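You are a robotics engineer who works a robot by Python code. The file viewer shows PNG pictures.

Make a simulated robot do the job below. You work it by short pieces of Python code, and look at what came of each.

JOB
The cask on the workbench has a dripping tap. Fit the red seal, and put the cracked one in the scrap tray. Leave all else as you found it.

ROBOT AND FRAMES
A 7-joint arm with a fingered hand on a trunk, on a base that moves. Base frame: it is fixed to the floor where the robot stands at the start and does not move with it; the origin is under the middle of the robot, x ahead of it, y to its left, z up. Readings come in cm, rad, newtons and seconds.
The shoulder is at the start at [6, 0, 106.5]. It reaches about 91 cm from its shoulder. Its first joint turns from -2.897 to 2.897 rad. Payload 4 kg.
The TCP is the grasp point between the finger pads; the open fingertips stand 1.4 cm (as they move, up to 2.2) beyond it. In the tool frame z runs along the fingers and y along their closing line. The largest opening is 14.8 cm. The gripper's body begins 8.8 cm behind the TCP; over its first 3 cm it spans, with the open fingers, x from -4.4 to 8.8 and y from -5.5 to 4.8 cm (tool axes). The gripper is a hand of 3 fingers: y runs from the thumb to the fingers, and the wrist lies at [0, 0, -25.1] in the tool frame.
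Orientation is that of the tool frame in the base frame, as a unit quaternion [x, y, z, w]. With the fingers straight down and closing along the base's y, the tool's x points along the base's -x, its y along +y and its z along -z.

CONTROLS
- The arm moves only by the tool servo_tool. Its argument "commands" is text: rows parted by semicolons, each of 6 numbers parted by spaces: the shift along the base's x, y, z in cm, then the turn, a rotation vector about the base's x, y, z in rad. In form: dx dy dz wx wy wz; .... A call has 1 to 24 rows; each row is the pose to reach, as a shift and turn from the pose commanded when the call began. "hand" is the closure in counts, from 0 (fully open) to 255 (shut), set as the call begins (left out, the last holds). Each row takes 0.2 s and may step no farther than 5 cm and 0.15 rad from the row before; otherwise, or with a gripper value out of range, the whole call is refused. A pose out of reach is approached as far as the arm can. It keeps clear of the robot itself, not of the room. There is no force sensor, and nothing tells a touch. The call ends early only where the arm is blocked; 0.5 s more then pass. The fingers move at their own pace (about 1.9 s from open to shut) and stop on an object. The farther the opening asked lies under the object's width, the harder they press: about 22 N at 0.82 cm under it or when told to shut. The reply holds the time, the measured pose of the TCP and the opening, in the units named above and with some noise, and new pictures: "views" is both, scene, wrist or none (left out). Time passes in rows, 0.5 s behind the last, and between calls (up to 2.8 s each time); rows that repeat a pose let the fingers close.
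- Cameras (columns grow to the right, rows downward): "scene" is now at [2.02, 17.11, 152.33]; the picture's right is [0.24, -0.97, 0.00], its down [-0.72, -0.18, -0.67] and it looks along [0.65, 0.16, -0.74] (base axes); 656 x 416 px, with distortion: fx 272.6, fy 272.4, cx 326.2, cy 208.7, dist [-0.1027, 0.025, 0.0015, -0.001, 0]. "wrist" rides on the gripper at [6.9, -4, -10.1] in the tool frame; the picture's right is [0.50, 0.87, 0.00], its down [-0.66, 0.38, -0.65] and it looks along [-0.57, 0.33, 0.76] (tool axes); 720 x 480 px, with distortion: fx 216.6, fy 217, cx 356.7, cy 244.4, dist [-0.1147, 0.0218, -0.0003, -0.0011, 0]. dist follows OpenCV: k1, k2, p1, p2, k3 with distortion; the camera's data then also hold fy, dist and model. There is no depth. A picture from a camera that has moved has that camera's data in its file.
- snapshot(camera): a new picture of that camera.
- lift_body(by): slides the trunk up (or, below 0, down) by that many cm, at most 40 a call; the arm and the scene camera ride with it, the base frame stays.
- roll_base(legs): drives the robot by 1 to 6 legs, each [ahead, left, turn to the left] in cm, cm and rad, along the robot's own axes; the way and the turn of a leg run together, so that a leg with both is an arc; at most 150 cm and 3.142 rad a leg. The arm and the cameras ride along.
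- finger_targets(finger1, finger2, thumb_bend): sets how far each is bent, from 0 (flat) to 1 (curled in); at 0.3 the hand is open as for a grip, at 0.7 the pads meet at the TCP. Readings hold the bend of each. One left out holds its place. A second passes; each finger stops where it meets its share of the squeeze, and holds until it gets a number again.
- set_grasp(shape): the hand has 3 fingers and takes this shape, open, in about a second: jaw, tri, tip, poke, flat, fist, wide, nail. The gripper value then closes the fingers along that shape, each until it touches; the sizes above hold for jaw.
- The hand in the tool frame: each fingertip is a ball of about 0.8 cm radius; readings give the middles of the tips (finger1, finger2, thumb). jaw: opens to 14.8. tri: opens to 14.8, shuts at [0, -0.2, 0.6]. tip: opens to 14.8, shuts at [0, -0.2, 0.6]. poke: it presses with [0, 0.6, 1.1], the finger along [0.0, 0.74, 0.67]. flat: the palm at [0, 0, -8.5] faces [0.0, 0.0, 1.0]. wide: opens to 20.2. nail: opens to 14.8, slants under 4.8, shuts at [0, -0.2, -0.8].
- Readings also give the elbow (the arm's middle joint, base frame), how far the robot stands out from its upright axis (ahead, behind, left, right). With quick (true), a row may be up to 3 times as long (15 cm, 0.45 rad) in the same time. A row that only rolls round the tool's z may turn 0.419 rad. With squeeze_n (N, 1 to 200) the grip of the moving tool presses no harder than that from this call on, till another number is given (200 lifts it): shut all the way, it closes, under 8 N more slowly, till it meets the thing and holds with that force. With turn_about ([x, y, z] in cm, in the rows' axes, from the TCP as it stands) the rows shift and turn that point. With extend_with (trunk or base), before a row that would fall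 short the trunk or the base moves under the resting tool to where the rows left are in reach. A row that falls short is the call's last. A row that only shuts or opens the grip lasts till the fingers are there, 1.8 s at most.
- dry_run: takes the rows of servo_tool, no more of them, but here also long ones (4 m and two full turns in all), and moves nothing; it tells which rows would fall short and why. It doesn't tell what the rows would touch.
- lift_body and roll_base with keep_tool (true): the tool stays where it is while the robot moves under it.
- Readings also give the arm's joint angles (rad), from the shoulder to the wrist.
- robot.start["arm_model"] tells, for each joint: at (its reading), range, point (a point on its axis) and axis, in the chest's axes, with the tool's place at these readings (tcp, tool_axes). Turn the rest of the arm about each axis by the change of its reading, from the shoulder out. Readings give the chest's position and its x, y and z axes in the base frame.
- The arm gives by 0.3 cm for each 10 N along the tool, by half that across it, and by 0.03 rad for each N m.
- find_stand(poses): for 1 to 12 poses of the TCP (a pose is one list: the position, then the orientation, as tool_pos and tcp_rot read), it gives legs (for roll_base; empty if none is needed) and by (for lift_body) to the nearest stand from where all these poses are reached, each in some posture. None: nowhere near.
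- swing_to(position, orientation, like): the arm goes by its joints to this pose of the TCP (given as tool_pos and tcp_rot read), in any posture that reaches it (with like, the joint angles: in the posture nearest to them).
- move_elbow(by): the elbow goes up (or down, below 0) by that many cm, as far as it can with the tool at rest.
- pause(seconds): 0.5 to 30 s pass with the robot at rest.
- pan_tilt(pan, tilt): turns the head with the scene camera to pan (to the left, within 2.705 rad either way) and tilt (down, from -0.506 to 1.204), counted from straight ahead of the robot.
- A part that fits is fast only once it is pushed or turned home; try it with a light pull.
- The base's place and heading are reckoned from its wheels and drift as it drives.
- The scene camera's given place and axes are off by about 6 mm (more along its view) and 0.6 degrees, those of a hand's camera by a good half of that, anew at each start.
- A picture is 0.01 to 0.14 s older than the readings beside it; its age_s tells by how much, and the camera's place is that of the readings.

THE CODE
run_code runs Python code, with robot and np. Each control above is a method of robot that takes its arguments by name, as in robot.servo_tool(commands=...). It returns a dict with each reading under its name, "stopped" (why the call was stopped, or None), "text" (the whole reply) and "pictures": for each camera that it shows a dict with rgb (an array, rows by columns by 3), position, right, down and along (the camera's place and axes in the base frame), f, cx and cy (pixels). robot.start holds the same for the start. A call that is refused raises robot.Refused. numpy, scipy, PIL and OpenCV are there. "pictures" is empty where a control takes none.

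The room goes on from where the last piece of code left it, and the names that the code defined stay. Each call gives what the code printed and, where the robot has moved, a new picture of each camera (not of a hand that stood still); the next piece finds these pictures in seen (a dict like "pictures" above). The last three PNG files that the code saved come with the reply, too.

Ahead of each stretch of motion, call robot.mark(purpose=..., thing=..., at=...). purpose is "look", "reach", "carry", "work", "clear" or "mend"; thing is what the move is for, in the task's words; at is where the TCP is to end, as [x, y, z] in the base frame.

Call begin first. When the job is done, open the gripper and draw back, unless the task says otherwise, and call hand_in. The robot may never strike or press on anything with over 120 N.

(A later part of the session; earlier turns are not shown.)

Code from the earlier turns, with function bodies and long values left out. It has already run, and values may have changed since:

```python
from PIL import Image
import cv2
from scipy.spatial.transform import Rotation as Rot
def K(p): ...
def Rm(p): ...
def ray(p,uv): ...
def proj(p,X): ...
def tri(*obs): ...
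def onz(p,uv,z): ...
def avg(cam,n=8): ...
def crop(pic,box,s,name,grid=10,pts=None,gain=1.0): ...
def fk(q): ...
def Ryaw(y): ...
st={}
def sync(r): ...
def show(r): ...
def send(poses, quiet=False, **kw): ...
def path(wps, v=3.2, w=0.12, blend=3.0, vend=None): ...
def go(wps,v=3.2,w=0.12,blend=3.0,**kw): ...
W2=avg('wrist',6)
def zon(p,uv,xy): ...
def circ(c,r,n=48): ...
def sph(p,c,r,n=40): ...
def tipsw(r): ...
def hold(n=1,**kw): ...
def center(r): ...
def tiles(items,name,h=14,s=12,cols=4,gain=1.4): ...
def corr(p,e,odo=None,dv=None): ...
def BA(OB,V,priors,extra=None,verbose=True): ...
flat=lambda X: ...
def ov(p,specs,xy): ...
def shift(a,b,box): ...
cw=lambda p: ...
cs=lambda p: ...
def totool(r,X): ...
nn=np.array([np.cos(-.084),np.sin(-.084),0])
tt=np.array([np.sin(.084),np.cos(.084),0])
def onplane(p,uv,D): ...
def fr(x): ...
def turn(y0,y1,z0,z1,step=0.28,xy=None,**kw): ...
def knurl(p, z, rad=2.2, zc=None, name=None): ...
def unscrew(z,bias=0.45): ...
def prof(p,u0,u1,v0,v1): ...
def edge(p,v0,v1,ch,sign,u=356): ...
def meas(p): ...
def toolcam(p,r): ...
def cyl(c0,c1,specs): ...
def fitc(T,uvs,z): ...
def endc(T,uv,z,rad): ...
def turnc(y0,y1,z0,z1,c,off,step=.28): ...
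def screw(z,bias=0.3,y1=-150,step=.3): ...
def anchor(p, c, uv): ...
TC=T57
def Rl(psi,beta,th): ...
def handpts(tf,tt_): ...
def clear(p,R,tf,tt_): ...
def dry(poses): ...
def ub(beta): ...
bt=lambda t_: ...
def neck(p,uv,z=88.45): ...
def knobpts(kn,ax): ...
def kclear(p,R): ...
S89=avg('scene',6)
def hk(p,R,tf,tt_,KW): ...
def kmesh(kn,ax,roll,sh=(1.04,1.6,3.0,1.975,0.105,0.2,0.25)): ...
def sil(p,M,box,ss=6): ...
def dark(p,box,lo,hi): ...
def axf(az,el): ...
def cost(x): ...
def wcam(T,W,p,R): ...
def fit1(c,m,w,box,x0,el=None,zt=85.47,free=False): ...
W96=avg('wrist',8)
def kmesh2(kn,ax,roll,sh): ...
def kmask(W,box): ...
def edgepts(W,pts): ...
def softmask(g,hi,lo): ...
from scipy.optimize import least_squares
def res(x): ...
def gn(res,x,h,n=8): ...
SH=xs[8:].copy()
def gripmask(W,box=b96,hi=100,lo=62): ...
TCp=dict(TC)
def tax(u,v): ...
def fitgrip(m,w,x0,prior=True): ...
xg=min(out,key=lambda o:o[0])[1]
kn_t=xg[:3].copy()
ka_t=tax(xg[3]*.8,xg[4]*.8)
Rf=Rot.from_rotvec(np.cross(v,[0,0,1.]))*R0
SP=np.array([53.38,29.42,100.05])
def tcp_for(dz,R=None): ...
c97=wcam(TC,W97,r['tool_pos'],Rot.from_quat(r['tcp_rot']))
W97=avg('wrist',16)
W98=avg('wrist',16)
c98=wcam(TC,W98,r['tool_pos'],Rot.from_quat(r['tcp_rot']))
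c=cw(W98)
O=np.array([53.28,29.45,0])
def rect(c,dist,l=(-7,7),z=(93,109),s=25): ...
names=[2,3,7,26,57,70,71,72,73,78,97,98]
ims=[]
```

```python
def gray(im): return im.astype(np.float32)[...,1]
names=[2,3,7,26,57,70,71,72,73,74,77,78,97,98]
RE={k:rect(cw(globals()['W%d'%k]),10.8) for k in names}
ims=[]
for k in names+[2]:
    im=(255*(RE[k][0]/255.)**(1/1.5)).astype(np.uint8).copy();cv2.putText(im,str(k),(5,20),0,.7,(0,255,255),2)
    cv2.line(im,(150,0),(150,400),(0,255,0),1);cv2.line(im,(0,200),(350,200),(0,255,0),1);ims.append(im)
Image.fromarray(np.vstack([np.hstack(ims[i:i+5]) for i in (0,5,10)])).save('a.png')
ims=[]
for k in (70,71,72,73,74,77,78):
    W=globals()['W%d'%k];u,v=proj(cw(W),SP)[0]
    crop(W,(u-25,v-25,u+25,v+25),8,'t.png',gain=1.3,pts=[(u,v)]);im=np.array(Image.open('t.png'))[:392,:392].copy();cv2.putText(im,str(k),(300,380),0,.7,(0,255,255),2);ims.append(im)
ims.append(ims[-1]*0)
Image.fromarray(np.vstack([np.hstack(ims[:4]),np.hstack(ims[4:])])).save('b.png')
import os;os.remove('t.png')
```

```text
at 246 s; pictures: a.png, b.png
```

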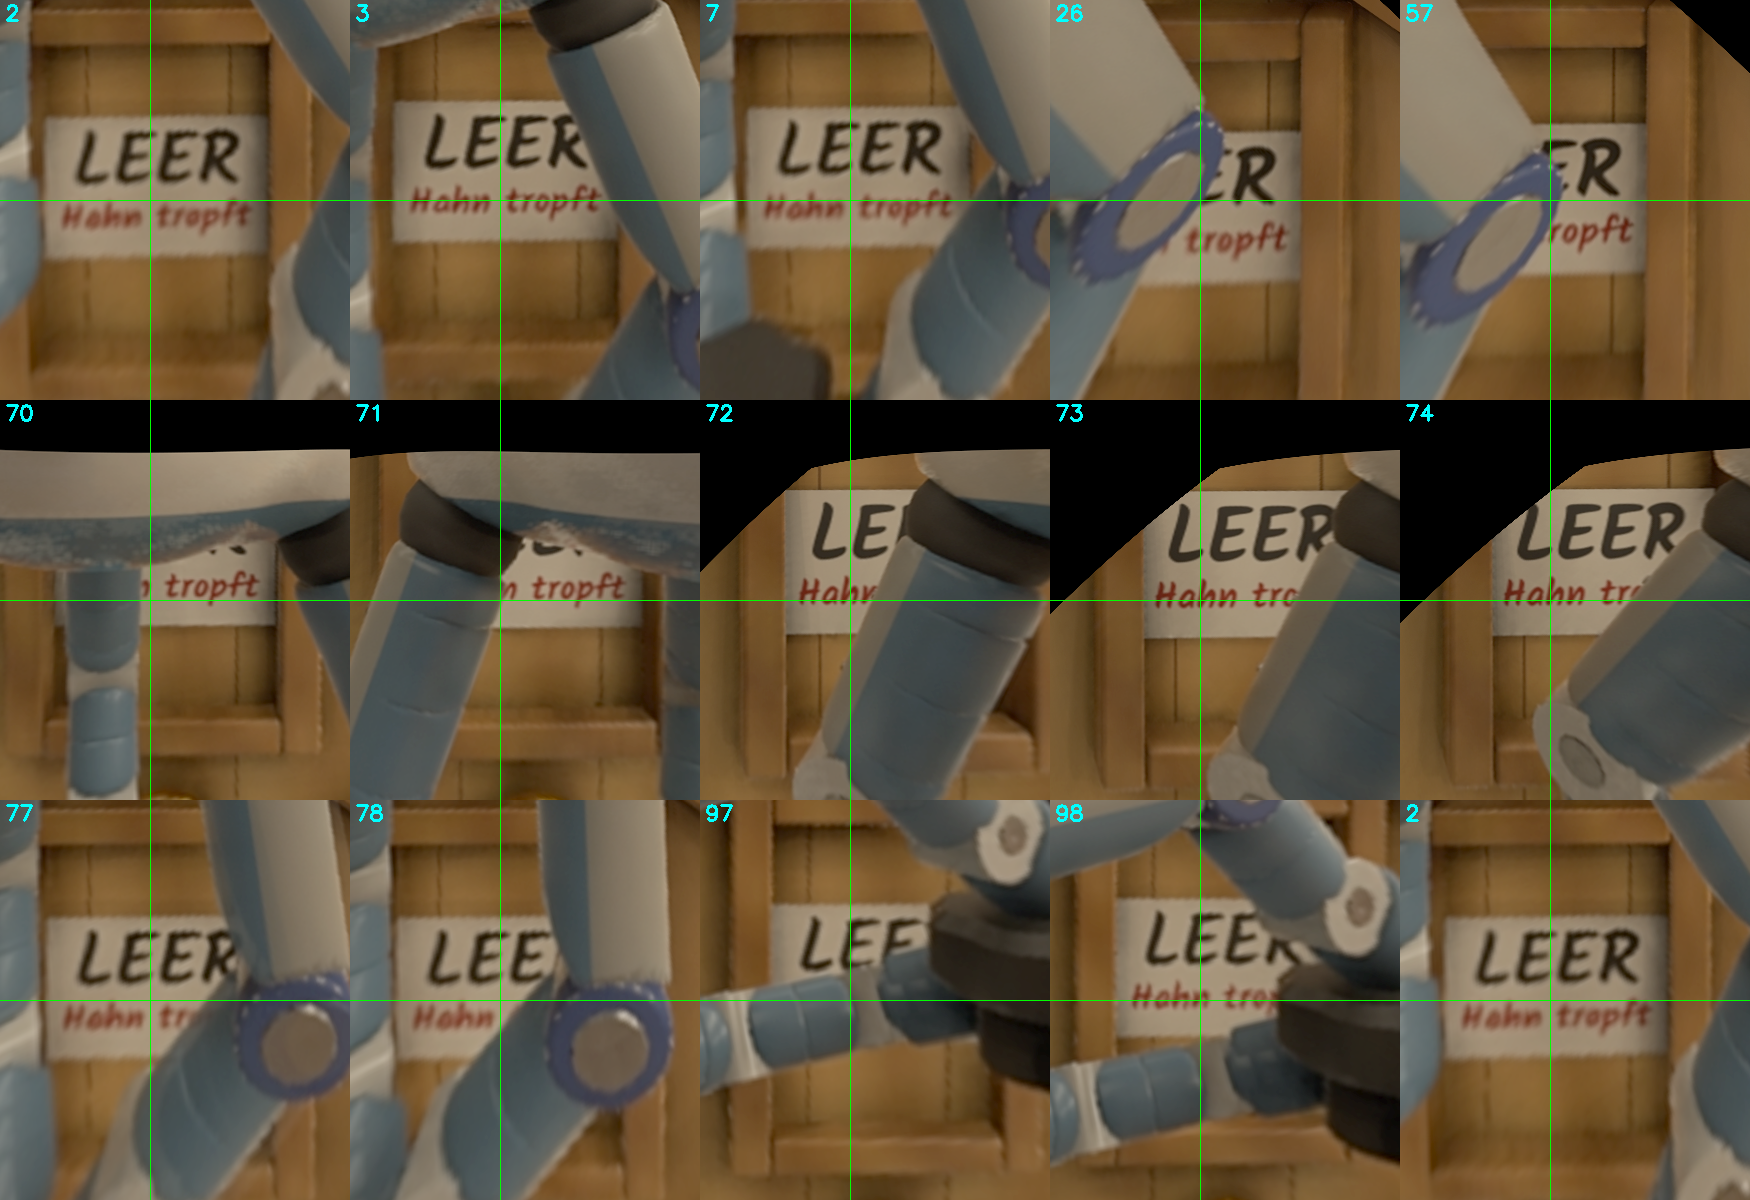

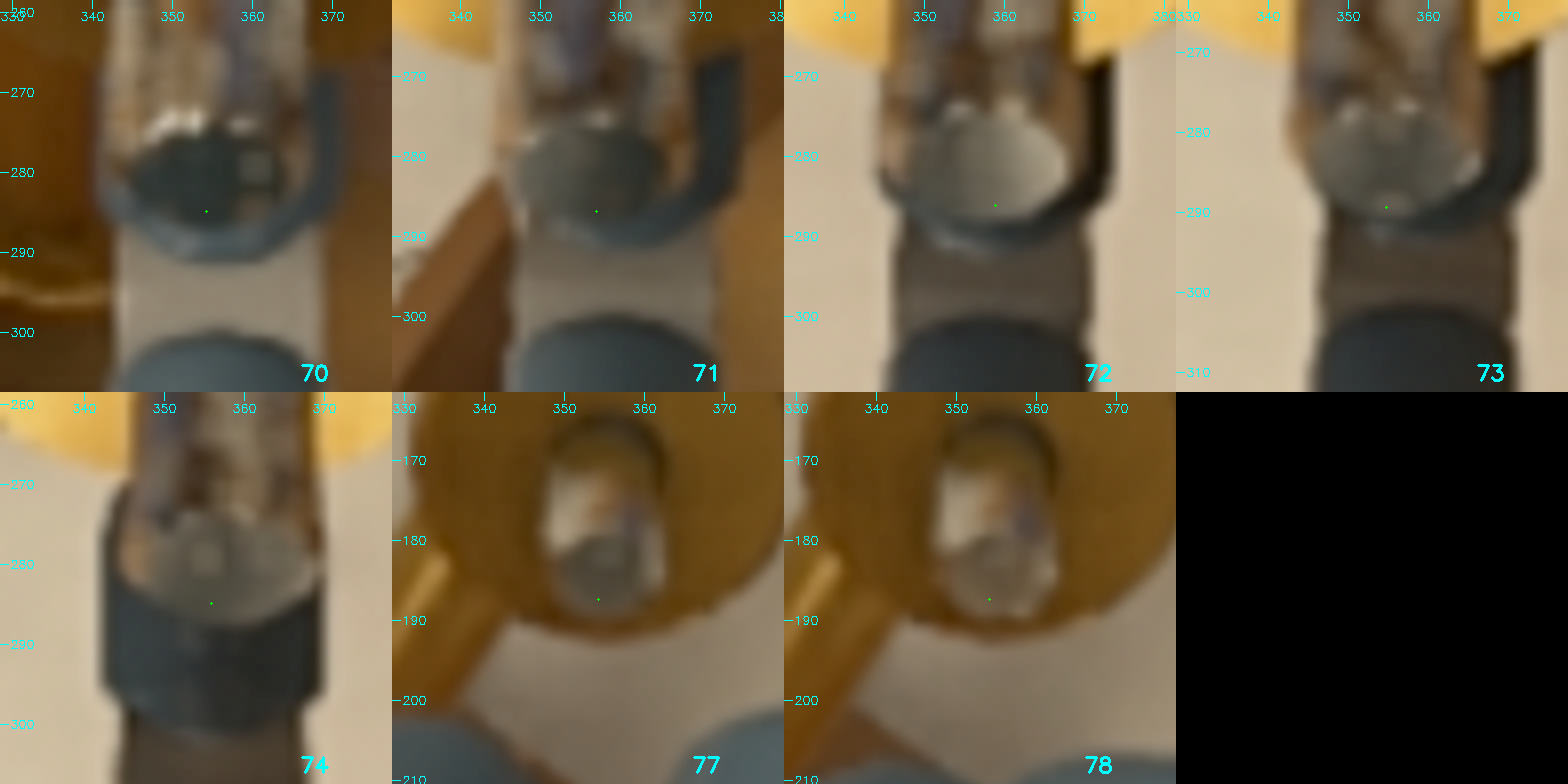

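```python
RE={k:rect(cw(globals()['W%d'%k]),9.3) for k in names}
ref=gray(RE[2][0])
ims=[]
for k in names+[2]:
    im=(255*(RE[k][0]/255.)**(1/1.5)).astype(np.uint8).copy();cv2.putText(im,str(k),(5,20),0,.7,(0,255,255),2)
    cv2.line(im,(150,0),(150,400),(0,255,0),1);cv2.line(im,(0,200),(350,200),(0,255,0),1);ims.append(im)
Image.fromarray(np.vstack([np.hstack(ims[i:i+5]) for i in (0,5,10)])).save('a.png')
patches={'L':(88,98,128,158),'E1':(124,98,164,158),'E2':(160,98,200,158),'R':(198,98,250,158),'Ha':(72,160,118,194),'hn':(112,160,156,194),'tro':(158,160,204,198),'pft':(200,160,260,198),'TL':(68,80,92,104),'BL':(68,204,92,228)}
OBS={}
for nm,(x0,y0,x1,y1) in patches.items():
    T=ref[y0:y1,x0:x1];s=''
    for k in names:
        G=gray(RE[k][0]);m=18
        cc=cv2.matchTemplate(G[y0-m:y1+m,x0-m:x1+m],T,cv2.TM_CCOEFF_NORMED);j,i=np.unravel_index(cc.argmax(),cc.shape)
        if cc.max()>.9 and 0<i<2*m and 0<j<2*m:
            di=(cc[j,i-1]-cc[j,i+1])/(2*(cc[j,i-1]-2*cc[j,i]+cc[j,i+1]));dj=(cc[j-1,i]-cc[j+1,i])/(2*(cc[j-1,i]-2*cc[j,i]+cc[j+1,i]))
            X,Y=(x0+x1)/2+i-m+di,(y0+y1)/2+j-m+dj
            uv=cv2.getRectSubPix(RE[k][2][...,0].copy(),(1,1),(X,Y))[0,0],cv2.getRectSubPix(RE[k][2][...,1].copy(),(1,1),(X,Y))[0,0]
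            OBS[nm,k]=np.array(uv,float);s+=' %d(%d,%d)'%(k,i-m,j-m)
    print(nm,s)
```

```text
L  2(0,0) 3(-2,-4) 7(2,-7) 72(5,-4) 77(2,0) 78(2,0) 97(1,4) 98(-5,4)
E1  2(0,0) 3(-2,-4) 7(2,-7) 72(5,-4) 73(5,-3) 74(4,-5) 77(2,0) 78(2,0) 97(0,5) 98(-5,4)
E2  2(0,0) 3(-2,-3) 7(2,-7) 73(5,-3) 74(3,-5) 77(2,0) 78(2,0) 98(-6,5)
R  2(0,0) 7(2,-7) 26(3,3) 57(-3,2)
Ha  2(0,0) 3(-2,-4) 7(2,-7) 77(2,0) 78(1,0) 98(-5,4)
hn  2(0,0) 3(-1,-4) 7(2,-7) 77(2,0) 78(2,0) 98(-5,4)
tro  2(0,0) 3(-1,-3) 7(2,-7) 71(4,-4) 98(-6,5)
pft  2(0,0) 3(-1,-3) 7(2,-7) 26(2,5) 57(-4,4) 70(2,-5) 71(3,-3)
TL  2(0,0) 3(-2,-4) 7(1,-7) 72(13,-4) 77(1,0) 78(1,0) 97(1,4) 98(-3,3)
BL  2(0,0) 3(-3,-4) 7(1,-8) 72(16,-5) 73(16,-4) 74(16,-7) 77(1,0) 97(-5,13) 98(3,3)
at 246 s; pictures: a.png
```

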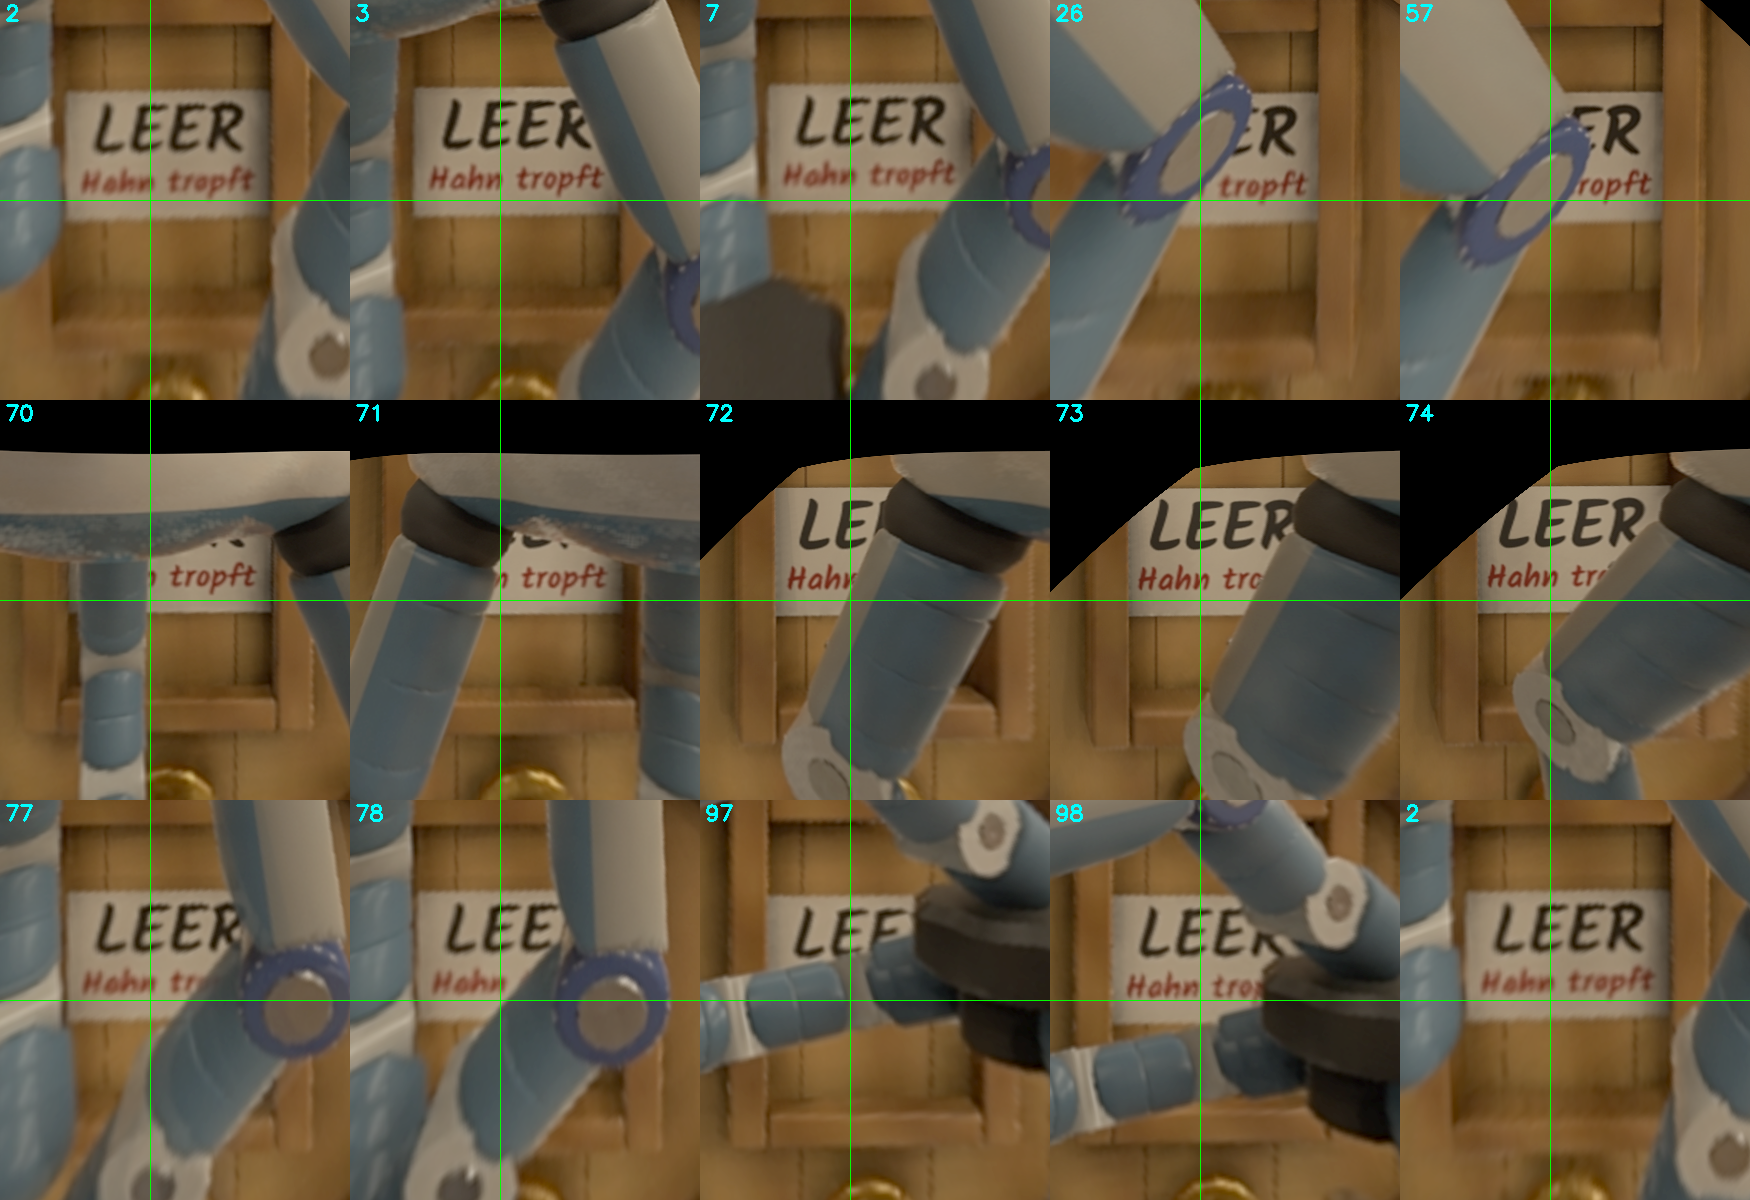

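```python
for k in list(OBS):
    if k[0] in('TL','BL'): del OBS[k]
blue,_=tri((cw(W2),(109,177)),(cw(W98),(393,187)));print(blue,_)
G0={'blue':blue,'tip':np.array([48.8,29.8,90.]),'corner':np.array([41.55,-6.1,85.4])}
def sheet(X,ks,name,h=16,s=9):
    ims=[]
    for k in ks:
        W=globals()['W%d'%k];u,v=proj(cw(W),X)[0];u,v=int(round(u)),int(round(v))
        if not(h<u<720-h and h<v<480-h): continue
        crop(W,(u-h,v-h,u+h,v+h),s,'t.png',gain=1.3);im=np.array(Image.open('t.png')).copy();cv2.putText(im,str(k),(2*h*s-40,2*h*s-10),0,.7,(0,255,0),2);ims.append(im)
    while len(ims)%5: ims.append(ims[0]*0)
    Image.fromarray(np.vstack([np.hstack(ims[i:i+5]) for i in range(0,len(ims),5)])).save(name);os.remove('t.png')
ks=[2,3,7,70,71,72,73,74,77,97,98]
sheet(G0['blue'],ks,'a.png');sheet(G0['tip'],ks+[26,57],'b.png');sheet(G0['corner'],ks,'c.png')
```

```text
[74.92 -2.15 87.51] [0.07, 0.07]
at 246 s; pictures: a.png, b.png, c.png
```

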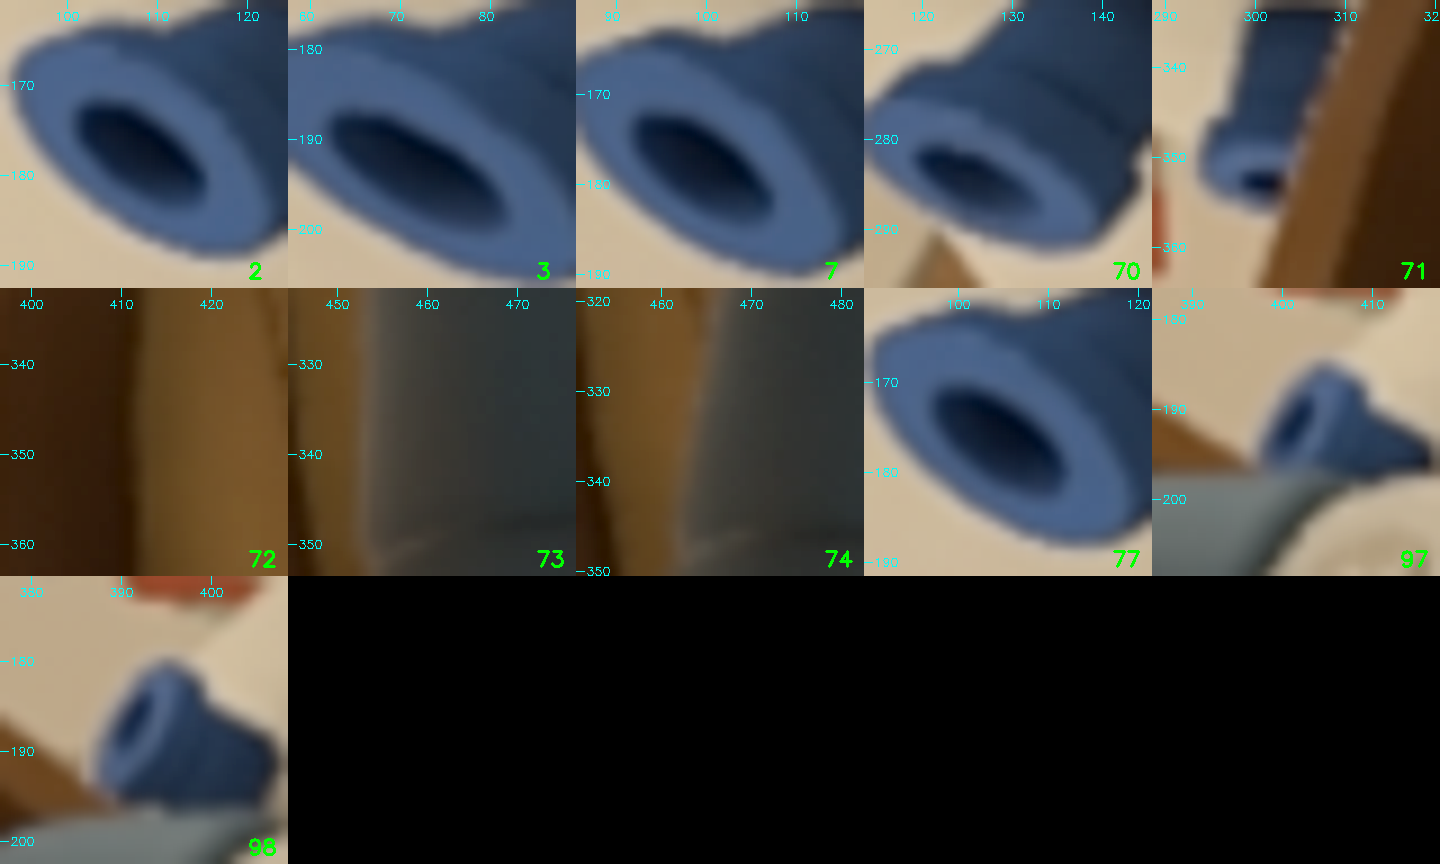

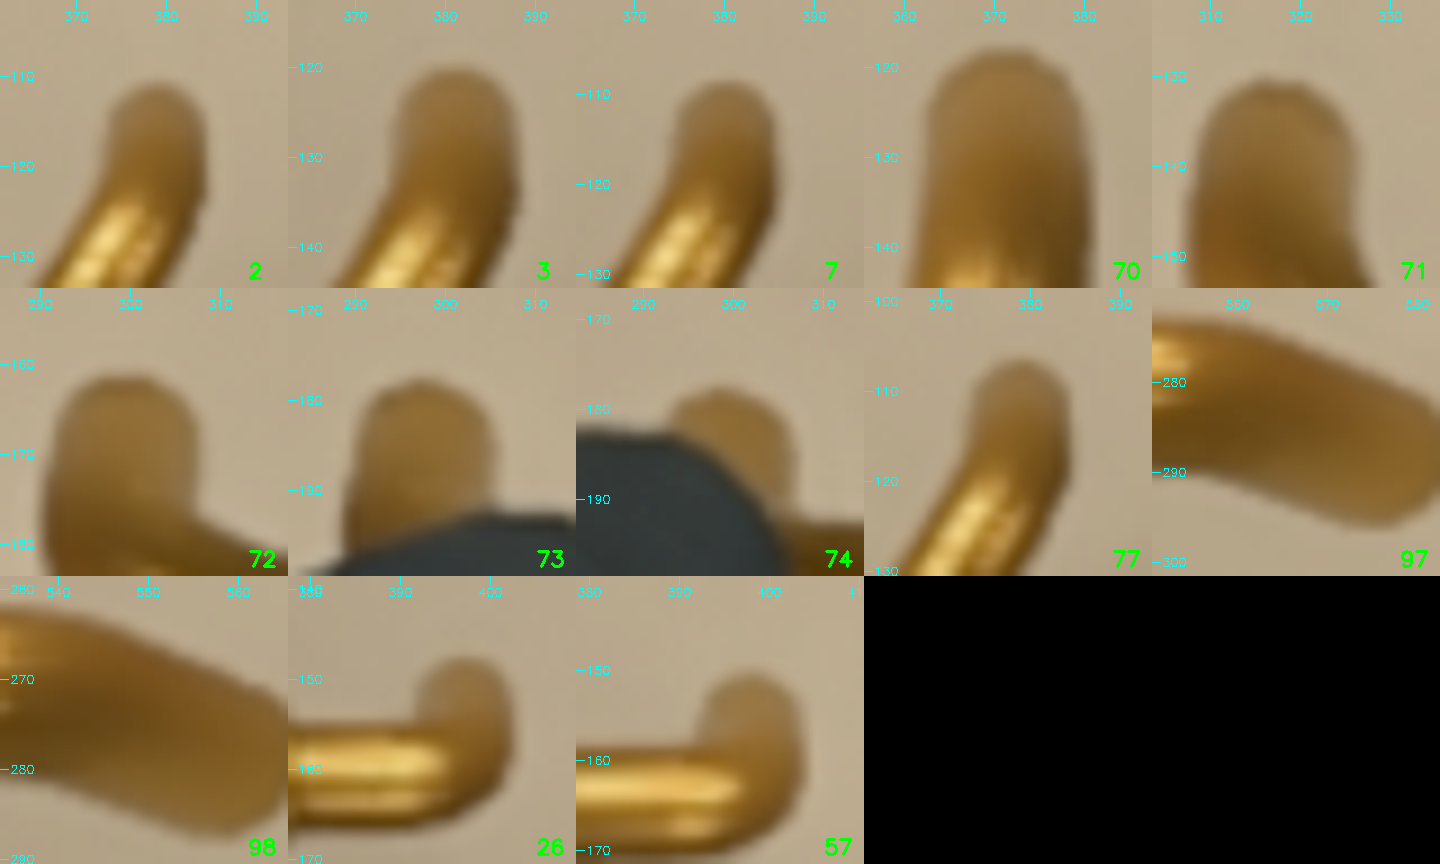

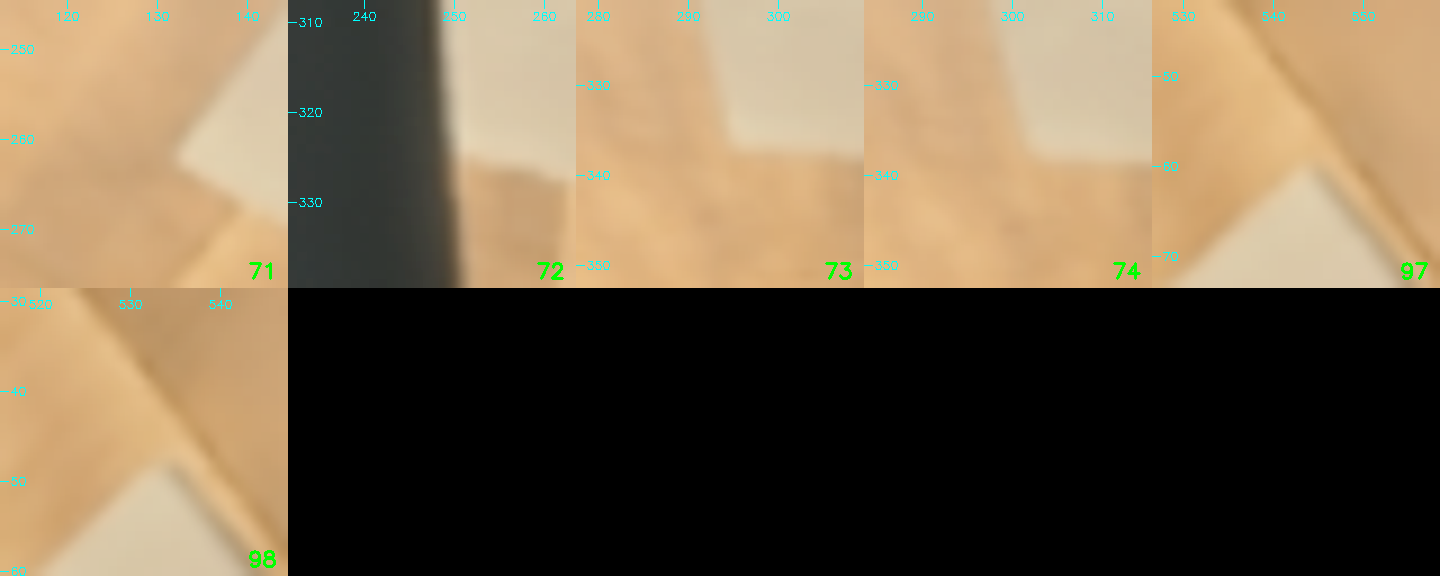

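```python
man={'blue':{2:(108.3,177.7),3:(72.2,193.9),7:(99.7,178.3),70:(126.4,284.9),71:(301.3,352.9),77:(104.7,176.5),97:(401.4,191.2),98:(391.4,186.9)},
'tip':{2:(378.8,115.9),3:(381.2,126.2),7:(380.2,113.6),70:(371.5,126.3),71:(317.6,138.6),72:(299.6,168.6),73:(297.6,185.0),74:(299,184.8),77:(378.8,111.6),26:(397.2,152.7),57:(398,156),97:(576.5,288.3),98:(559.5,279.2)},
'corner':{71:(131.7,262.2),73:(295.2,337.4),74:(302,338.2),97:(543.8,59.6),98:(533.6,47.6)},
'sp':{77:(355.3,184.3),78:(354.6,184.4),74:(357.3,280.5),73:(355.5,283.5),72:(358,281.5),71:(356.6,282.5),70:(354.3,280.5),97:(436.3,265.3),98:(404.5,253.8)}}
for nm,d in man.items():
    for k,uv in d.items(): OBS[nm,k]=np.array(uv,float)
def sig(nm,k):
    if nm=='sp': return 2.0 if 70<=k<=73 else (1.0 if k in(74,97) else .5)
    return {'tip':.8,'corner':.6,'blue':.5}.get(nm,.3)
def bundle(OBS,hor):
    cams=sorted({k for _,k in OBS});pts=sorted({n for n,_ in OBS})
    base={k:cw(globals()['W%d'%k]) for k in cams}
    X0=np.array([tri(*[(base[k],OBS[n,k]) for k in cams if (n,k) in OBS])[0] for n in pts])
    def mk(x):
        X=x[:3*len(pts)].reshape(-1,3);dv=x[3*len(pts):3*len(pts)+6*len(cams)].reshape(-1,6);b=x[-13:-7];e=x[-7:]
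        return X,dv,b,e,{k:corr(base[k],e,dv=dv[i]+(b if k in hor else 0)) for i,k in enumerate(cams)}
    def f(x):
        X,dv,b,e,C=mk(x);out=[]
        for k in cams:
            ns=[n for n in pts if (n,k) in OBS];uv=proj(C[k],X[[pts.index(n) for n in ns]])
            out+=[(uv[i]-OBS[n,k])/sig(n,k) for i,n in enumerate(ns)]
        return np.r_[np.ravel(out),(dv/[.08,.08,.08,.003,.003,.003]).ravel(),b/[1,1,1,.03,.03,.03],e/[.05,.05,.05,.002,.002,.002,.003]]
    s=least_squares(f,np.r_[X0.ravel(),np.zeros(6*len(cams)+13)],x_scale='jac')
    X,dv,b,e,C=mk(s.x)
    def rel(x,k):
        X,dv,b,e,C=mk(x);c=(X[pts.index('sp')]-C[k]['position'])@Rm(C[k]);return TC['position']+Rm(TC)@c
    cov=np.linalg.inv(s.jac.T@s.jac)
    print('chi',(2*s.cost).round(1),len(s.fun)-len(s.x),'bias',b.round(3),'e',e.round(3));print({n:X[i].round(2) for i,n in enumerate(pts) if n in man})
    res_={}
    for k in hor:
        J=np.stack([(rel(s.x+1e-4*np.eye(len(s.x))[i],k)-rel(s.x,k))/1e-4 for i in range(len(s.x))],1)
        res_[k]=rel(s.x,k);print(k,'spindle in tool',res_[k].round(2),'sd',np.sqrt(np.diag(J@cov@J.T)).round(2),'dv',dv[cams.index(k)].round(3))
    return res_,C,dict(zip(pts,X))
REL,CB,XB=bundle(OBS,[97,98])
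print('knob neck',kn_t.round(2),'axis',ka_t.round(3))
for k in (97,98):
    Rk=Rot.from_matrix(Rm(CB[k])@Rm(TC).T);print(k,'offset base',Rk.apply(REL[k]-kn_t).round(2),'axis',Rk.apply(ka_t).round(3))
```

```text
chi 33.8 142 bias [ 0.089 -0.339  0.153 -0.002 -0.002  0.   ] e [-0.051 -0.005 -0.003  0.001 -0.001  0.    -0.001]
{'blue': array([73.43, -0.78, 89.23]), 'corner': array([41.74, -6.1 , 85.5 ]), 'sp': array([53.32, 29.39, 99.73]), 'tip': array([48.56, 29.65, 89.85])}
97 spindle in tool [0.18 6.66 0.32] sd [0.06 0.07 0.07] dv [ 0.023  0.072 -0.01   0.001  0.     0.001]
98 spindle in tool [0.03 3.84 0.22] sd [0.05 0.05 0.07] dv [-0.023 -0.074  0.011 -0.001 -0.    -0.001]
knob neck [-0.02  1.97  0.52] axis [-0.028 -1.    -0.012]
97 offset base [-0.13  0.2  -4.69] axis [-0.004  0.004  1.   ]
98 offset base [-0.1   0.3  -1.86] axis [-0.006  0.006  1.   ]
at 246 s; pictures: none, as the robot has not moved
```

```python
robot.mark(purpose='carry',thing='tap knob',at=[53.0,30.15,101.75])
p=st['p'].copy()
r=go([(p+[-.1,.3,-1.55],Rf)],v=0.7);r99=r
W99=avg('wrist',16)
exp_=kn_t+[0,.31,0]
crop(W99,(355,210,435,290),11,'a.png',gain=1.6,pts=np.vstack([proj(TCp,exp_+.45*np.array([[np.cos(t),0,np.sin(t)] for t in np.linspace(0,6.28,24)])),proj(TCp,kmesh2(xg[:3],tax(xg[3],xg[4]),xg[5],SH)[0])]))
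print(proj(TCp,exp_))
```

```text
t 247.3 pos [53.09, 30.16, 101.8] err [0.05 0.14 0.17] roterr [ 0.003 -0.001  0.002] w 2.31 tips [[1.57, 0.91, 0.46], [-1.61, 0.83, 0.49], [-0.04, -1.66, 0.56]] j [-0.349, 0.543, 0.127, 2.456, -1.473, 1.639, -0.108] stop None
[[384.32227203 242.12142765]]
at 247 s; pictures: scene, wrist, a.png
```

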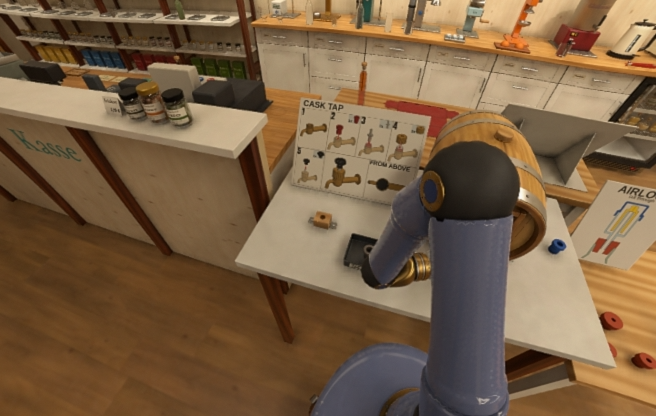

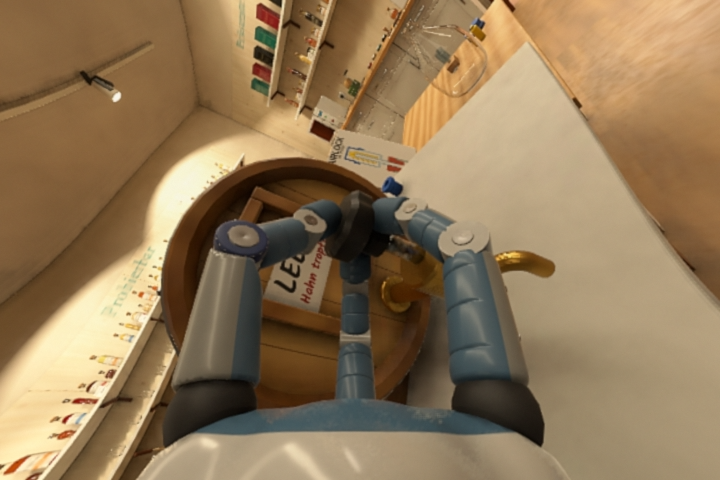

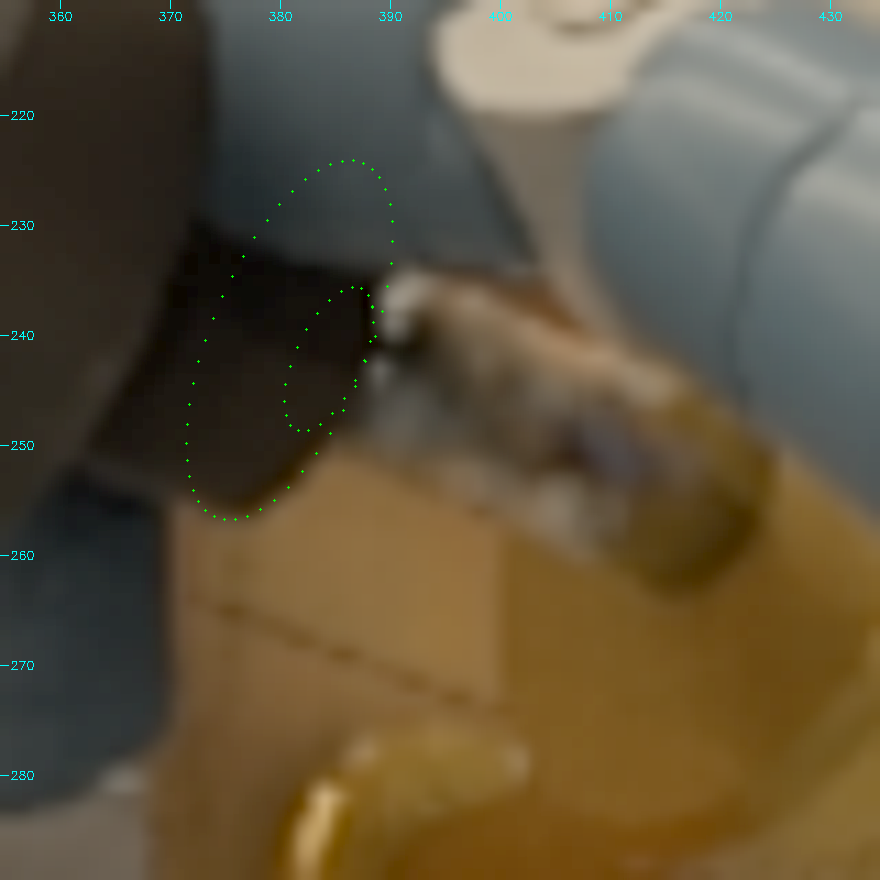

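```python
def addlabel(k):
    RE[k]=rect(cw(globals()['W%d'%k]),9.3);G=gray(RE[k][0]);s=''
    for nm,(x0,y0,x1,y1) in patches.items():
        if nm in('TL','BL'): continue
        T=ref[y0:y1,x0:x1];m=18
        cc=cv2.matchTemplate(G[y0-m:y1+m,x0-m:x1+m],T,cv2.TM_CCOEFF_NORMED);j,i=np.unravel_index(cc.argmax(),cc.shape)
        if cc.max()>.9 and 0<i<2*m and 0<j<2*m:
            di=(cc[j,i-1]-cc[j,i+1])/(2*(cc[j,i-1]-2*cc[j,i]+cc[j,i+1]));dj=(cc[j-1,i]-cc[j+1,i])/(2*(cc[j-1,i]-2*cc[j,i]+cc[j+1,i]))
            X,Y=(x0+x1)/2+i-m+di,(y0+y1)/2+j-m+dj
            OBS[nm,k]=np.array([cv2.getRectSubPix(RE[k][2][...,a_].copy(),(1,1),(X,Y))[0,0] for a_ in(0,1)],float);s+=' %s(%d,%d)'%(nm,i-m,j-m)
    print(s)
def track(nm,k0,k1,guess,h=7,m=8):
    A=globals()['W%d'%k0]['rgb'].astype(np.float32);B=globals()['W%d'%k1]['rgb'].astype(np.float32)
    T=cv2.resize(cv2.getRectSubPix(A,(2*h+1,2*h+1),tuple(map(float,OBS[nm,k0]))),None,fx=5,fy=5,interpolation=cv2.INTER_CUBIC)
    I=cv2.resize(cv2.getRectSubPix(B,(2*(h+m)+1,)*2,tuple(map(float,guess))),None,fx=5,fy=5,interpolation=cv2.INTER_CUBIC)
    cc=cv2.matchTemplate(I,T,cv2.TM_CCOEFF_NORMED);j,i=np.unravel_index(cc.argmax(),cc.shape)
    OBS[nm,k1]=np.array(guess)+[i/5-m,j/5-m];print(nm,OBS[nm,k1].round(1),round(float(cc.max()),2))
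addlabel(99)
cg=corr(cw(W99),np.zeros(7),dv=np.array([.09,-.34,.15,0,0,0]))
for nm,h in (('blue',5),('corner',6),('tip',10)): track(nm,98,99,proj(cg,XB[nm])[0],h)
REL,CB,XB=bundle(OBS,[97,98,99])
Rk=Rot.from_matrix(Rm(CB[99])@Rm(TC).T);print('offset base',Rk.apply(REL[99]-kn_t).round(2),'axis',Rk.apply(ka_t).round(3))
ring=np.array([[np.cos(t),0,np.sin(t)] for t in np.linspace(0,6.28,30)])
crop(W99,(355,210,435,290),11,'a.png',gain=1.6,pts=np.vstack([proj(TCp,kn_t-ka_t*h+.62*ring) for h in (.55,1.6,2.9)]))
print(shift(W98,W99,(360,235,380,260)),shift(W98,W99,(330,225,372,262)),shift(W96,W99,(340,225,372,262)))
```

```text
L(-1,3) E1(-2,4) Ha(-1,3) hn(-1,3) tro(-2,5)
blue [386.1 183.1] 0.99
corner [527.2  40.7] 0.96
tip [546.9 268.6] 0.99
chi 35.8 158 bias [ 0.081 -0.315  0.157 -0.003 -0.001  0.   ] e [-0.051 -0.004 -0.003  0.002 -0.001 -0.    -0.001]
{'blue': array([73.42, -0.78, 89.23]), 'corner': array([41.67, -6.41, 85.33]), 'sp': array([53.32, 29.39, 99.72]), 'tip': array([48.56, 29.65, 89.85])}
97 spindle in tool [0.17 6.67 0.33] sd [0.06 0.07 0.07] dv [ 0.03   0.068 -0.011  0.001  0.     0.   ]
98 spindle in tool [0.03 3.84 0.23] sd [0.05 0.05 0.07] dv [-0.016 -0.081  0.01  -0.    -0.    -0.002]
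99 spindle in tool [0.06 2.35 0.53] sd [0.06 0.05 0.07] dv [-0.013  0.011  0.001 -0.001  0.     0.001]
offset base [-0.06 -0.02 -0.38] axis [-0.004  0.007  1.   ]
(array([0.25, 0.25]), 0.971) (array([0., 0.]), 0.963) (array([8. , 1.5]), 0.518)
at 247 s; pictures: a.png
```

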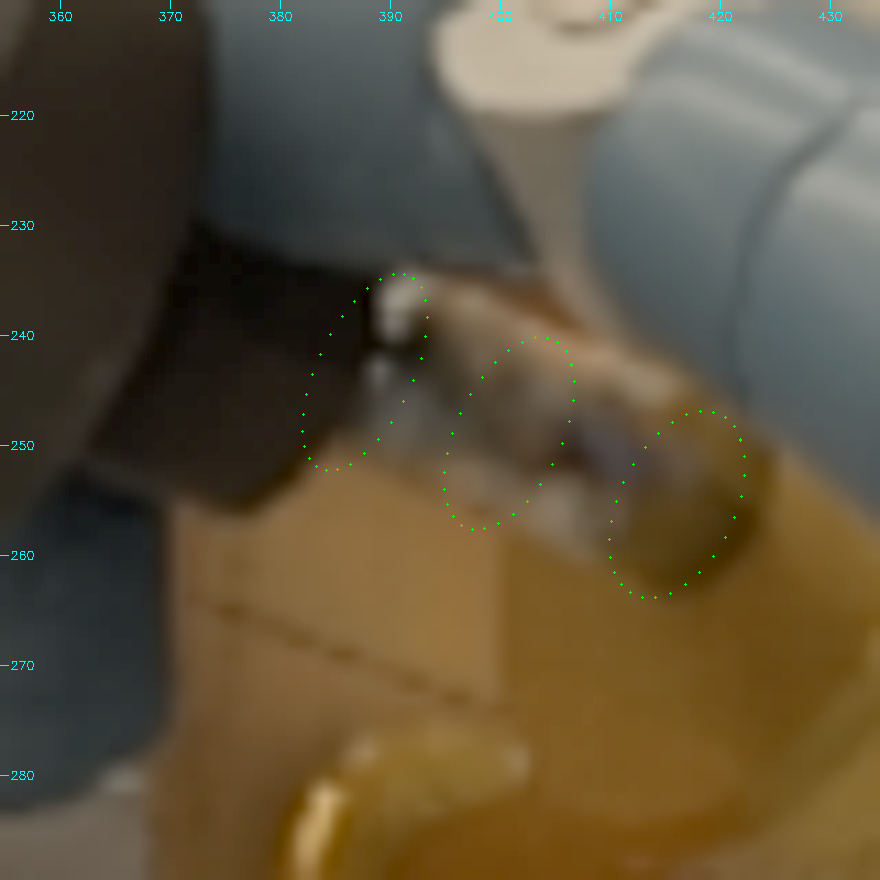

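```python
robot.mark(purpose='work',thing='tap knob',at=[53.0,30.13,100.9])
p=st['p'].copy()
r=send([(p+[-.05,-.03,-.15],Rf),(p+[-.07,-.03,-.4],Rf),(p+[-.07,-.03,-.65],Rf),(p+[-.07,-.03,-.85],Rf)]);r100=r
W100=avg('wrist',12)
def rel_now(k,k0):
    addlabel(k);cg=corr(cw(globals()['W%d'%k]),np.zeros(7),dv=np.array([.09,-.33,.15,0,0,0]))
    for nm,h in (('corner',6),('tip',10)): track(nm,k0,k,proj(cg,XB[nm])[0],h)
rel_now(100,99)
REL,CB,XB=bundle(OBS,[97,98,99,100])
crop(W100,(315,180,435,290),8,'a.png',gain=1.8,pts=np.vstack([proj(TCp,kn_t-ka_t*h+.62*ring) for h in (1.0,2.1)]))
print(shift(W99,W100,(360,235,380,260)),shift(W99,W100,(330,225,372,262)),shift(W99,W100,(340,186,375,220)))
```

```text
t 248.4 pos [53.02, 29.99, 100.82] err [0.05 0.   0.04] roterr [ 0.003 -0.001  0.002] w 2.31 tips [[1.6, 0.88, 0.53], [-1.61, 0.83, 0.49], [-0.04, -1.66, 0.56]] j [-0.349, 0.574, 0.122, 2.454, -1.477, 1.635, -0.079] stop None
 L(1,3) Ha(1,3) hn(1,3)
corner [523.4  36.8] 0.97
tip [539.9 266.2] 1.0
chi 37.1 168 bias [ 0.088 -0.286  0.156 -0.003 -0.002  0.   ] e [-0.051 -0.004 -0.003  0.002 -0.001 -0.    -0.001]
{'blue': array([73.4 , -0.76, 89.25]), 'corner': array([41.66, -6.49, 85.3 ]), 'sp': array([53.32, 29.39, 99.72]), 'tip': array([48.56, 29.65, 89.85])}
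97 spindle in tool [0.17 6.67 0.34] sd [0.06 0.07 0.07] dv [ 0.026  0.048 -0.013  0.002  0.     0.   ]
98 spindle in tool [0.03 3.84 0.23] sd [0.05 0.05 0.07] dv [-0.02  -0.102  0.008 -0.    -0.    -0.002]
99 spindle in tool [0.06 2.35 0.53] sd [0.06 0.05 0.07] dv [-0.016 -0.011 -0.001 -0.001  0.     0.001]
100 spindle in tool [-0.06  1.4   0.42] sd [0.06 0.05 0.07] dv [ 0.011  0.063  0.007 -0.    -0.     0.001]
(array([-0.25,  0.25]), 0.986) (array([-0.25,  0.  ]), 0.952) (array([0.  , 0.25]), 0.967)
at 248 s; pictures: scene, wrist, a.png
```

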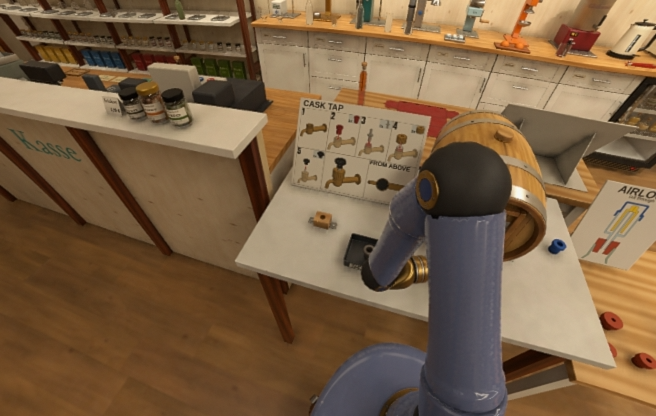

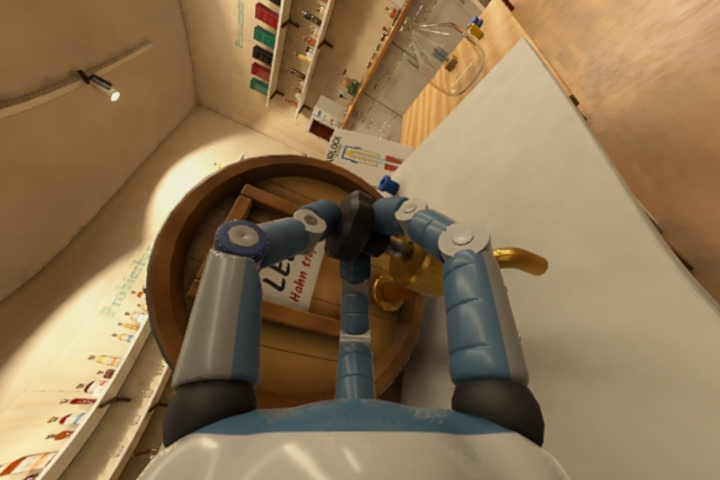

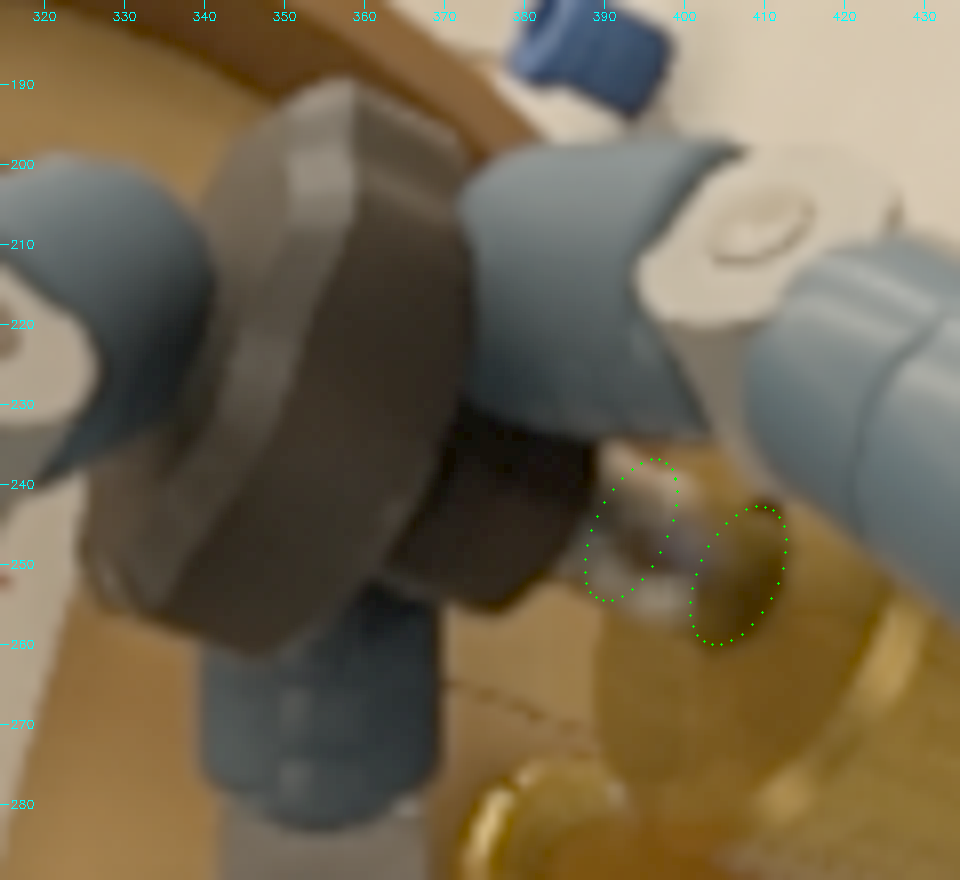

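```python
robot.mark(purpose='work',thing='tap knob',at=[53.0,30.05,99.9])
p=st['p'].copy()
r=send([(p+[.02,.04,-dz],Rf) for dz in (.15,.35,.55,.75,.9,1.05)],hand=255,squeeze_n=25);r101=r
W101=avg('wrist',12)
rel_now(101,100)
REL,CB,XB=bundle(OBS,[97,98,99,100,101])
crop(W101,(315,180,435,290),8,'a.png',gain=1.8,pts=proj(TCp,kmesh2(xg[:3],tax(xg[3],xg[4]),xg[5],SH)[[0,3,5]].reshape(-1,3)))
print(shift(W100,W101,(360,235,380,260)),shift(W100,W101,(330,225,372,262)),shift(W100,W101,(340,186,375,220)))
```

```text
t 249.9 pos [53.13, 30.14, 99.84] err [0.14 0.11 0.11] roterr [ 0.003 -0.001  0.002] w 2.31 tips [[1.62, 0.79, 0.46], [-1.61, 0.83, 0.49], [-0.04, -1.66, 0.56]] j [-0.351, 0.611, 0.12, 2.447, -1.477, 1.635, -0.051] stop None
 Ha(-1,2) hn(-2,3)
corner [519.7  32.4] 0.98
tip [531.6 260.9] 1.0
chi 38.4 176 bias [ 0.096 -0.286  0.156 -0.004 -0.002  0.   ] e [-0.05  -0.004 -0.002  0.002 -0.001 -0.    -0.001]
{'blue': array([73.39, -0.75, 89.26]), 'corner': array([41.64, -6.65, 85.21]), 'sp': array([53.32, 29.39, 99.72]), 'tip': array([48.56, 29.65, 89.86])}
97 spindle in tool [0.17 6.67 0.34] sd [0.06 0.07 0.07] dv [ 0.024  0.055 -0.012  0.002  0.     0.   ]
98 spindle in tool [0.03 3.84 0.23] sd [0.05 0.05 0.07] dv [-0.024 -0.096  0.009 -0.    -0.    -0.002]
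99 spindle in tool [0.06 2.35 0.53] sd [0.06 0.05 0.07] dv [-0.019 -0.004 -0.    -0.001  0.     0.001]
100 spindle in tool [-0.06  1.4   0.42] sd [0.06 0.05 0.07] dv [0.009 0.071 0.009 0.    0.    0.001]
101 spindle in tool [-0.08  0.45  0.47] sd [0.06 0.05 0.07] dv [ 0.011 -0.028 -0.004 -0.001 -0.     0.001]
(array([0., 0.]), 0.968) (array([0. , 0.5]), 0.982) (array([-0.5 ,  0.75]), 0.97)
at 250 s; pictures: scene, wrist, a.png
```

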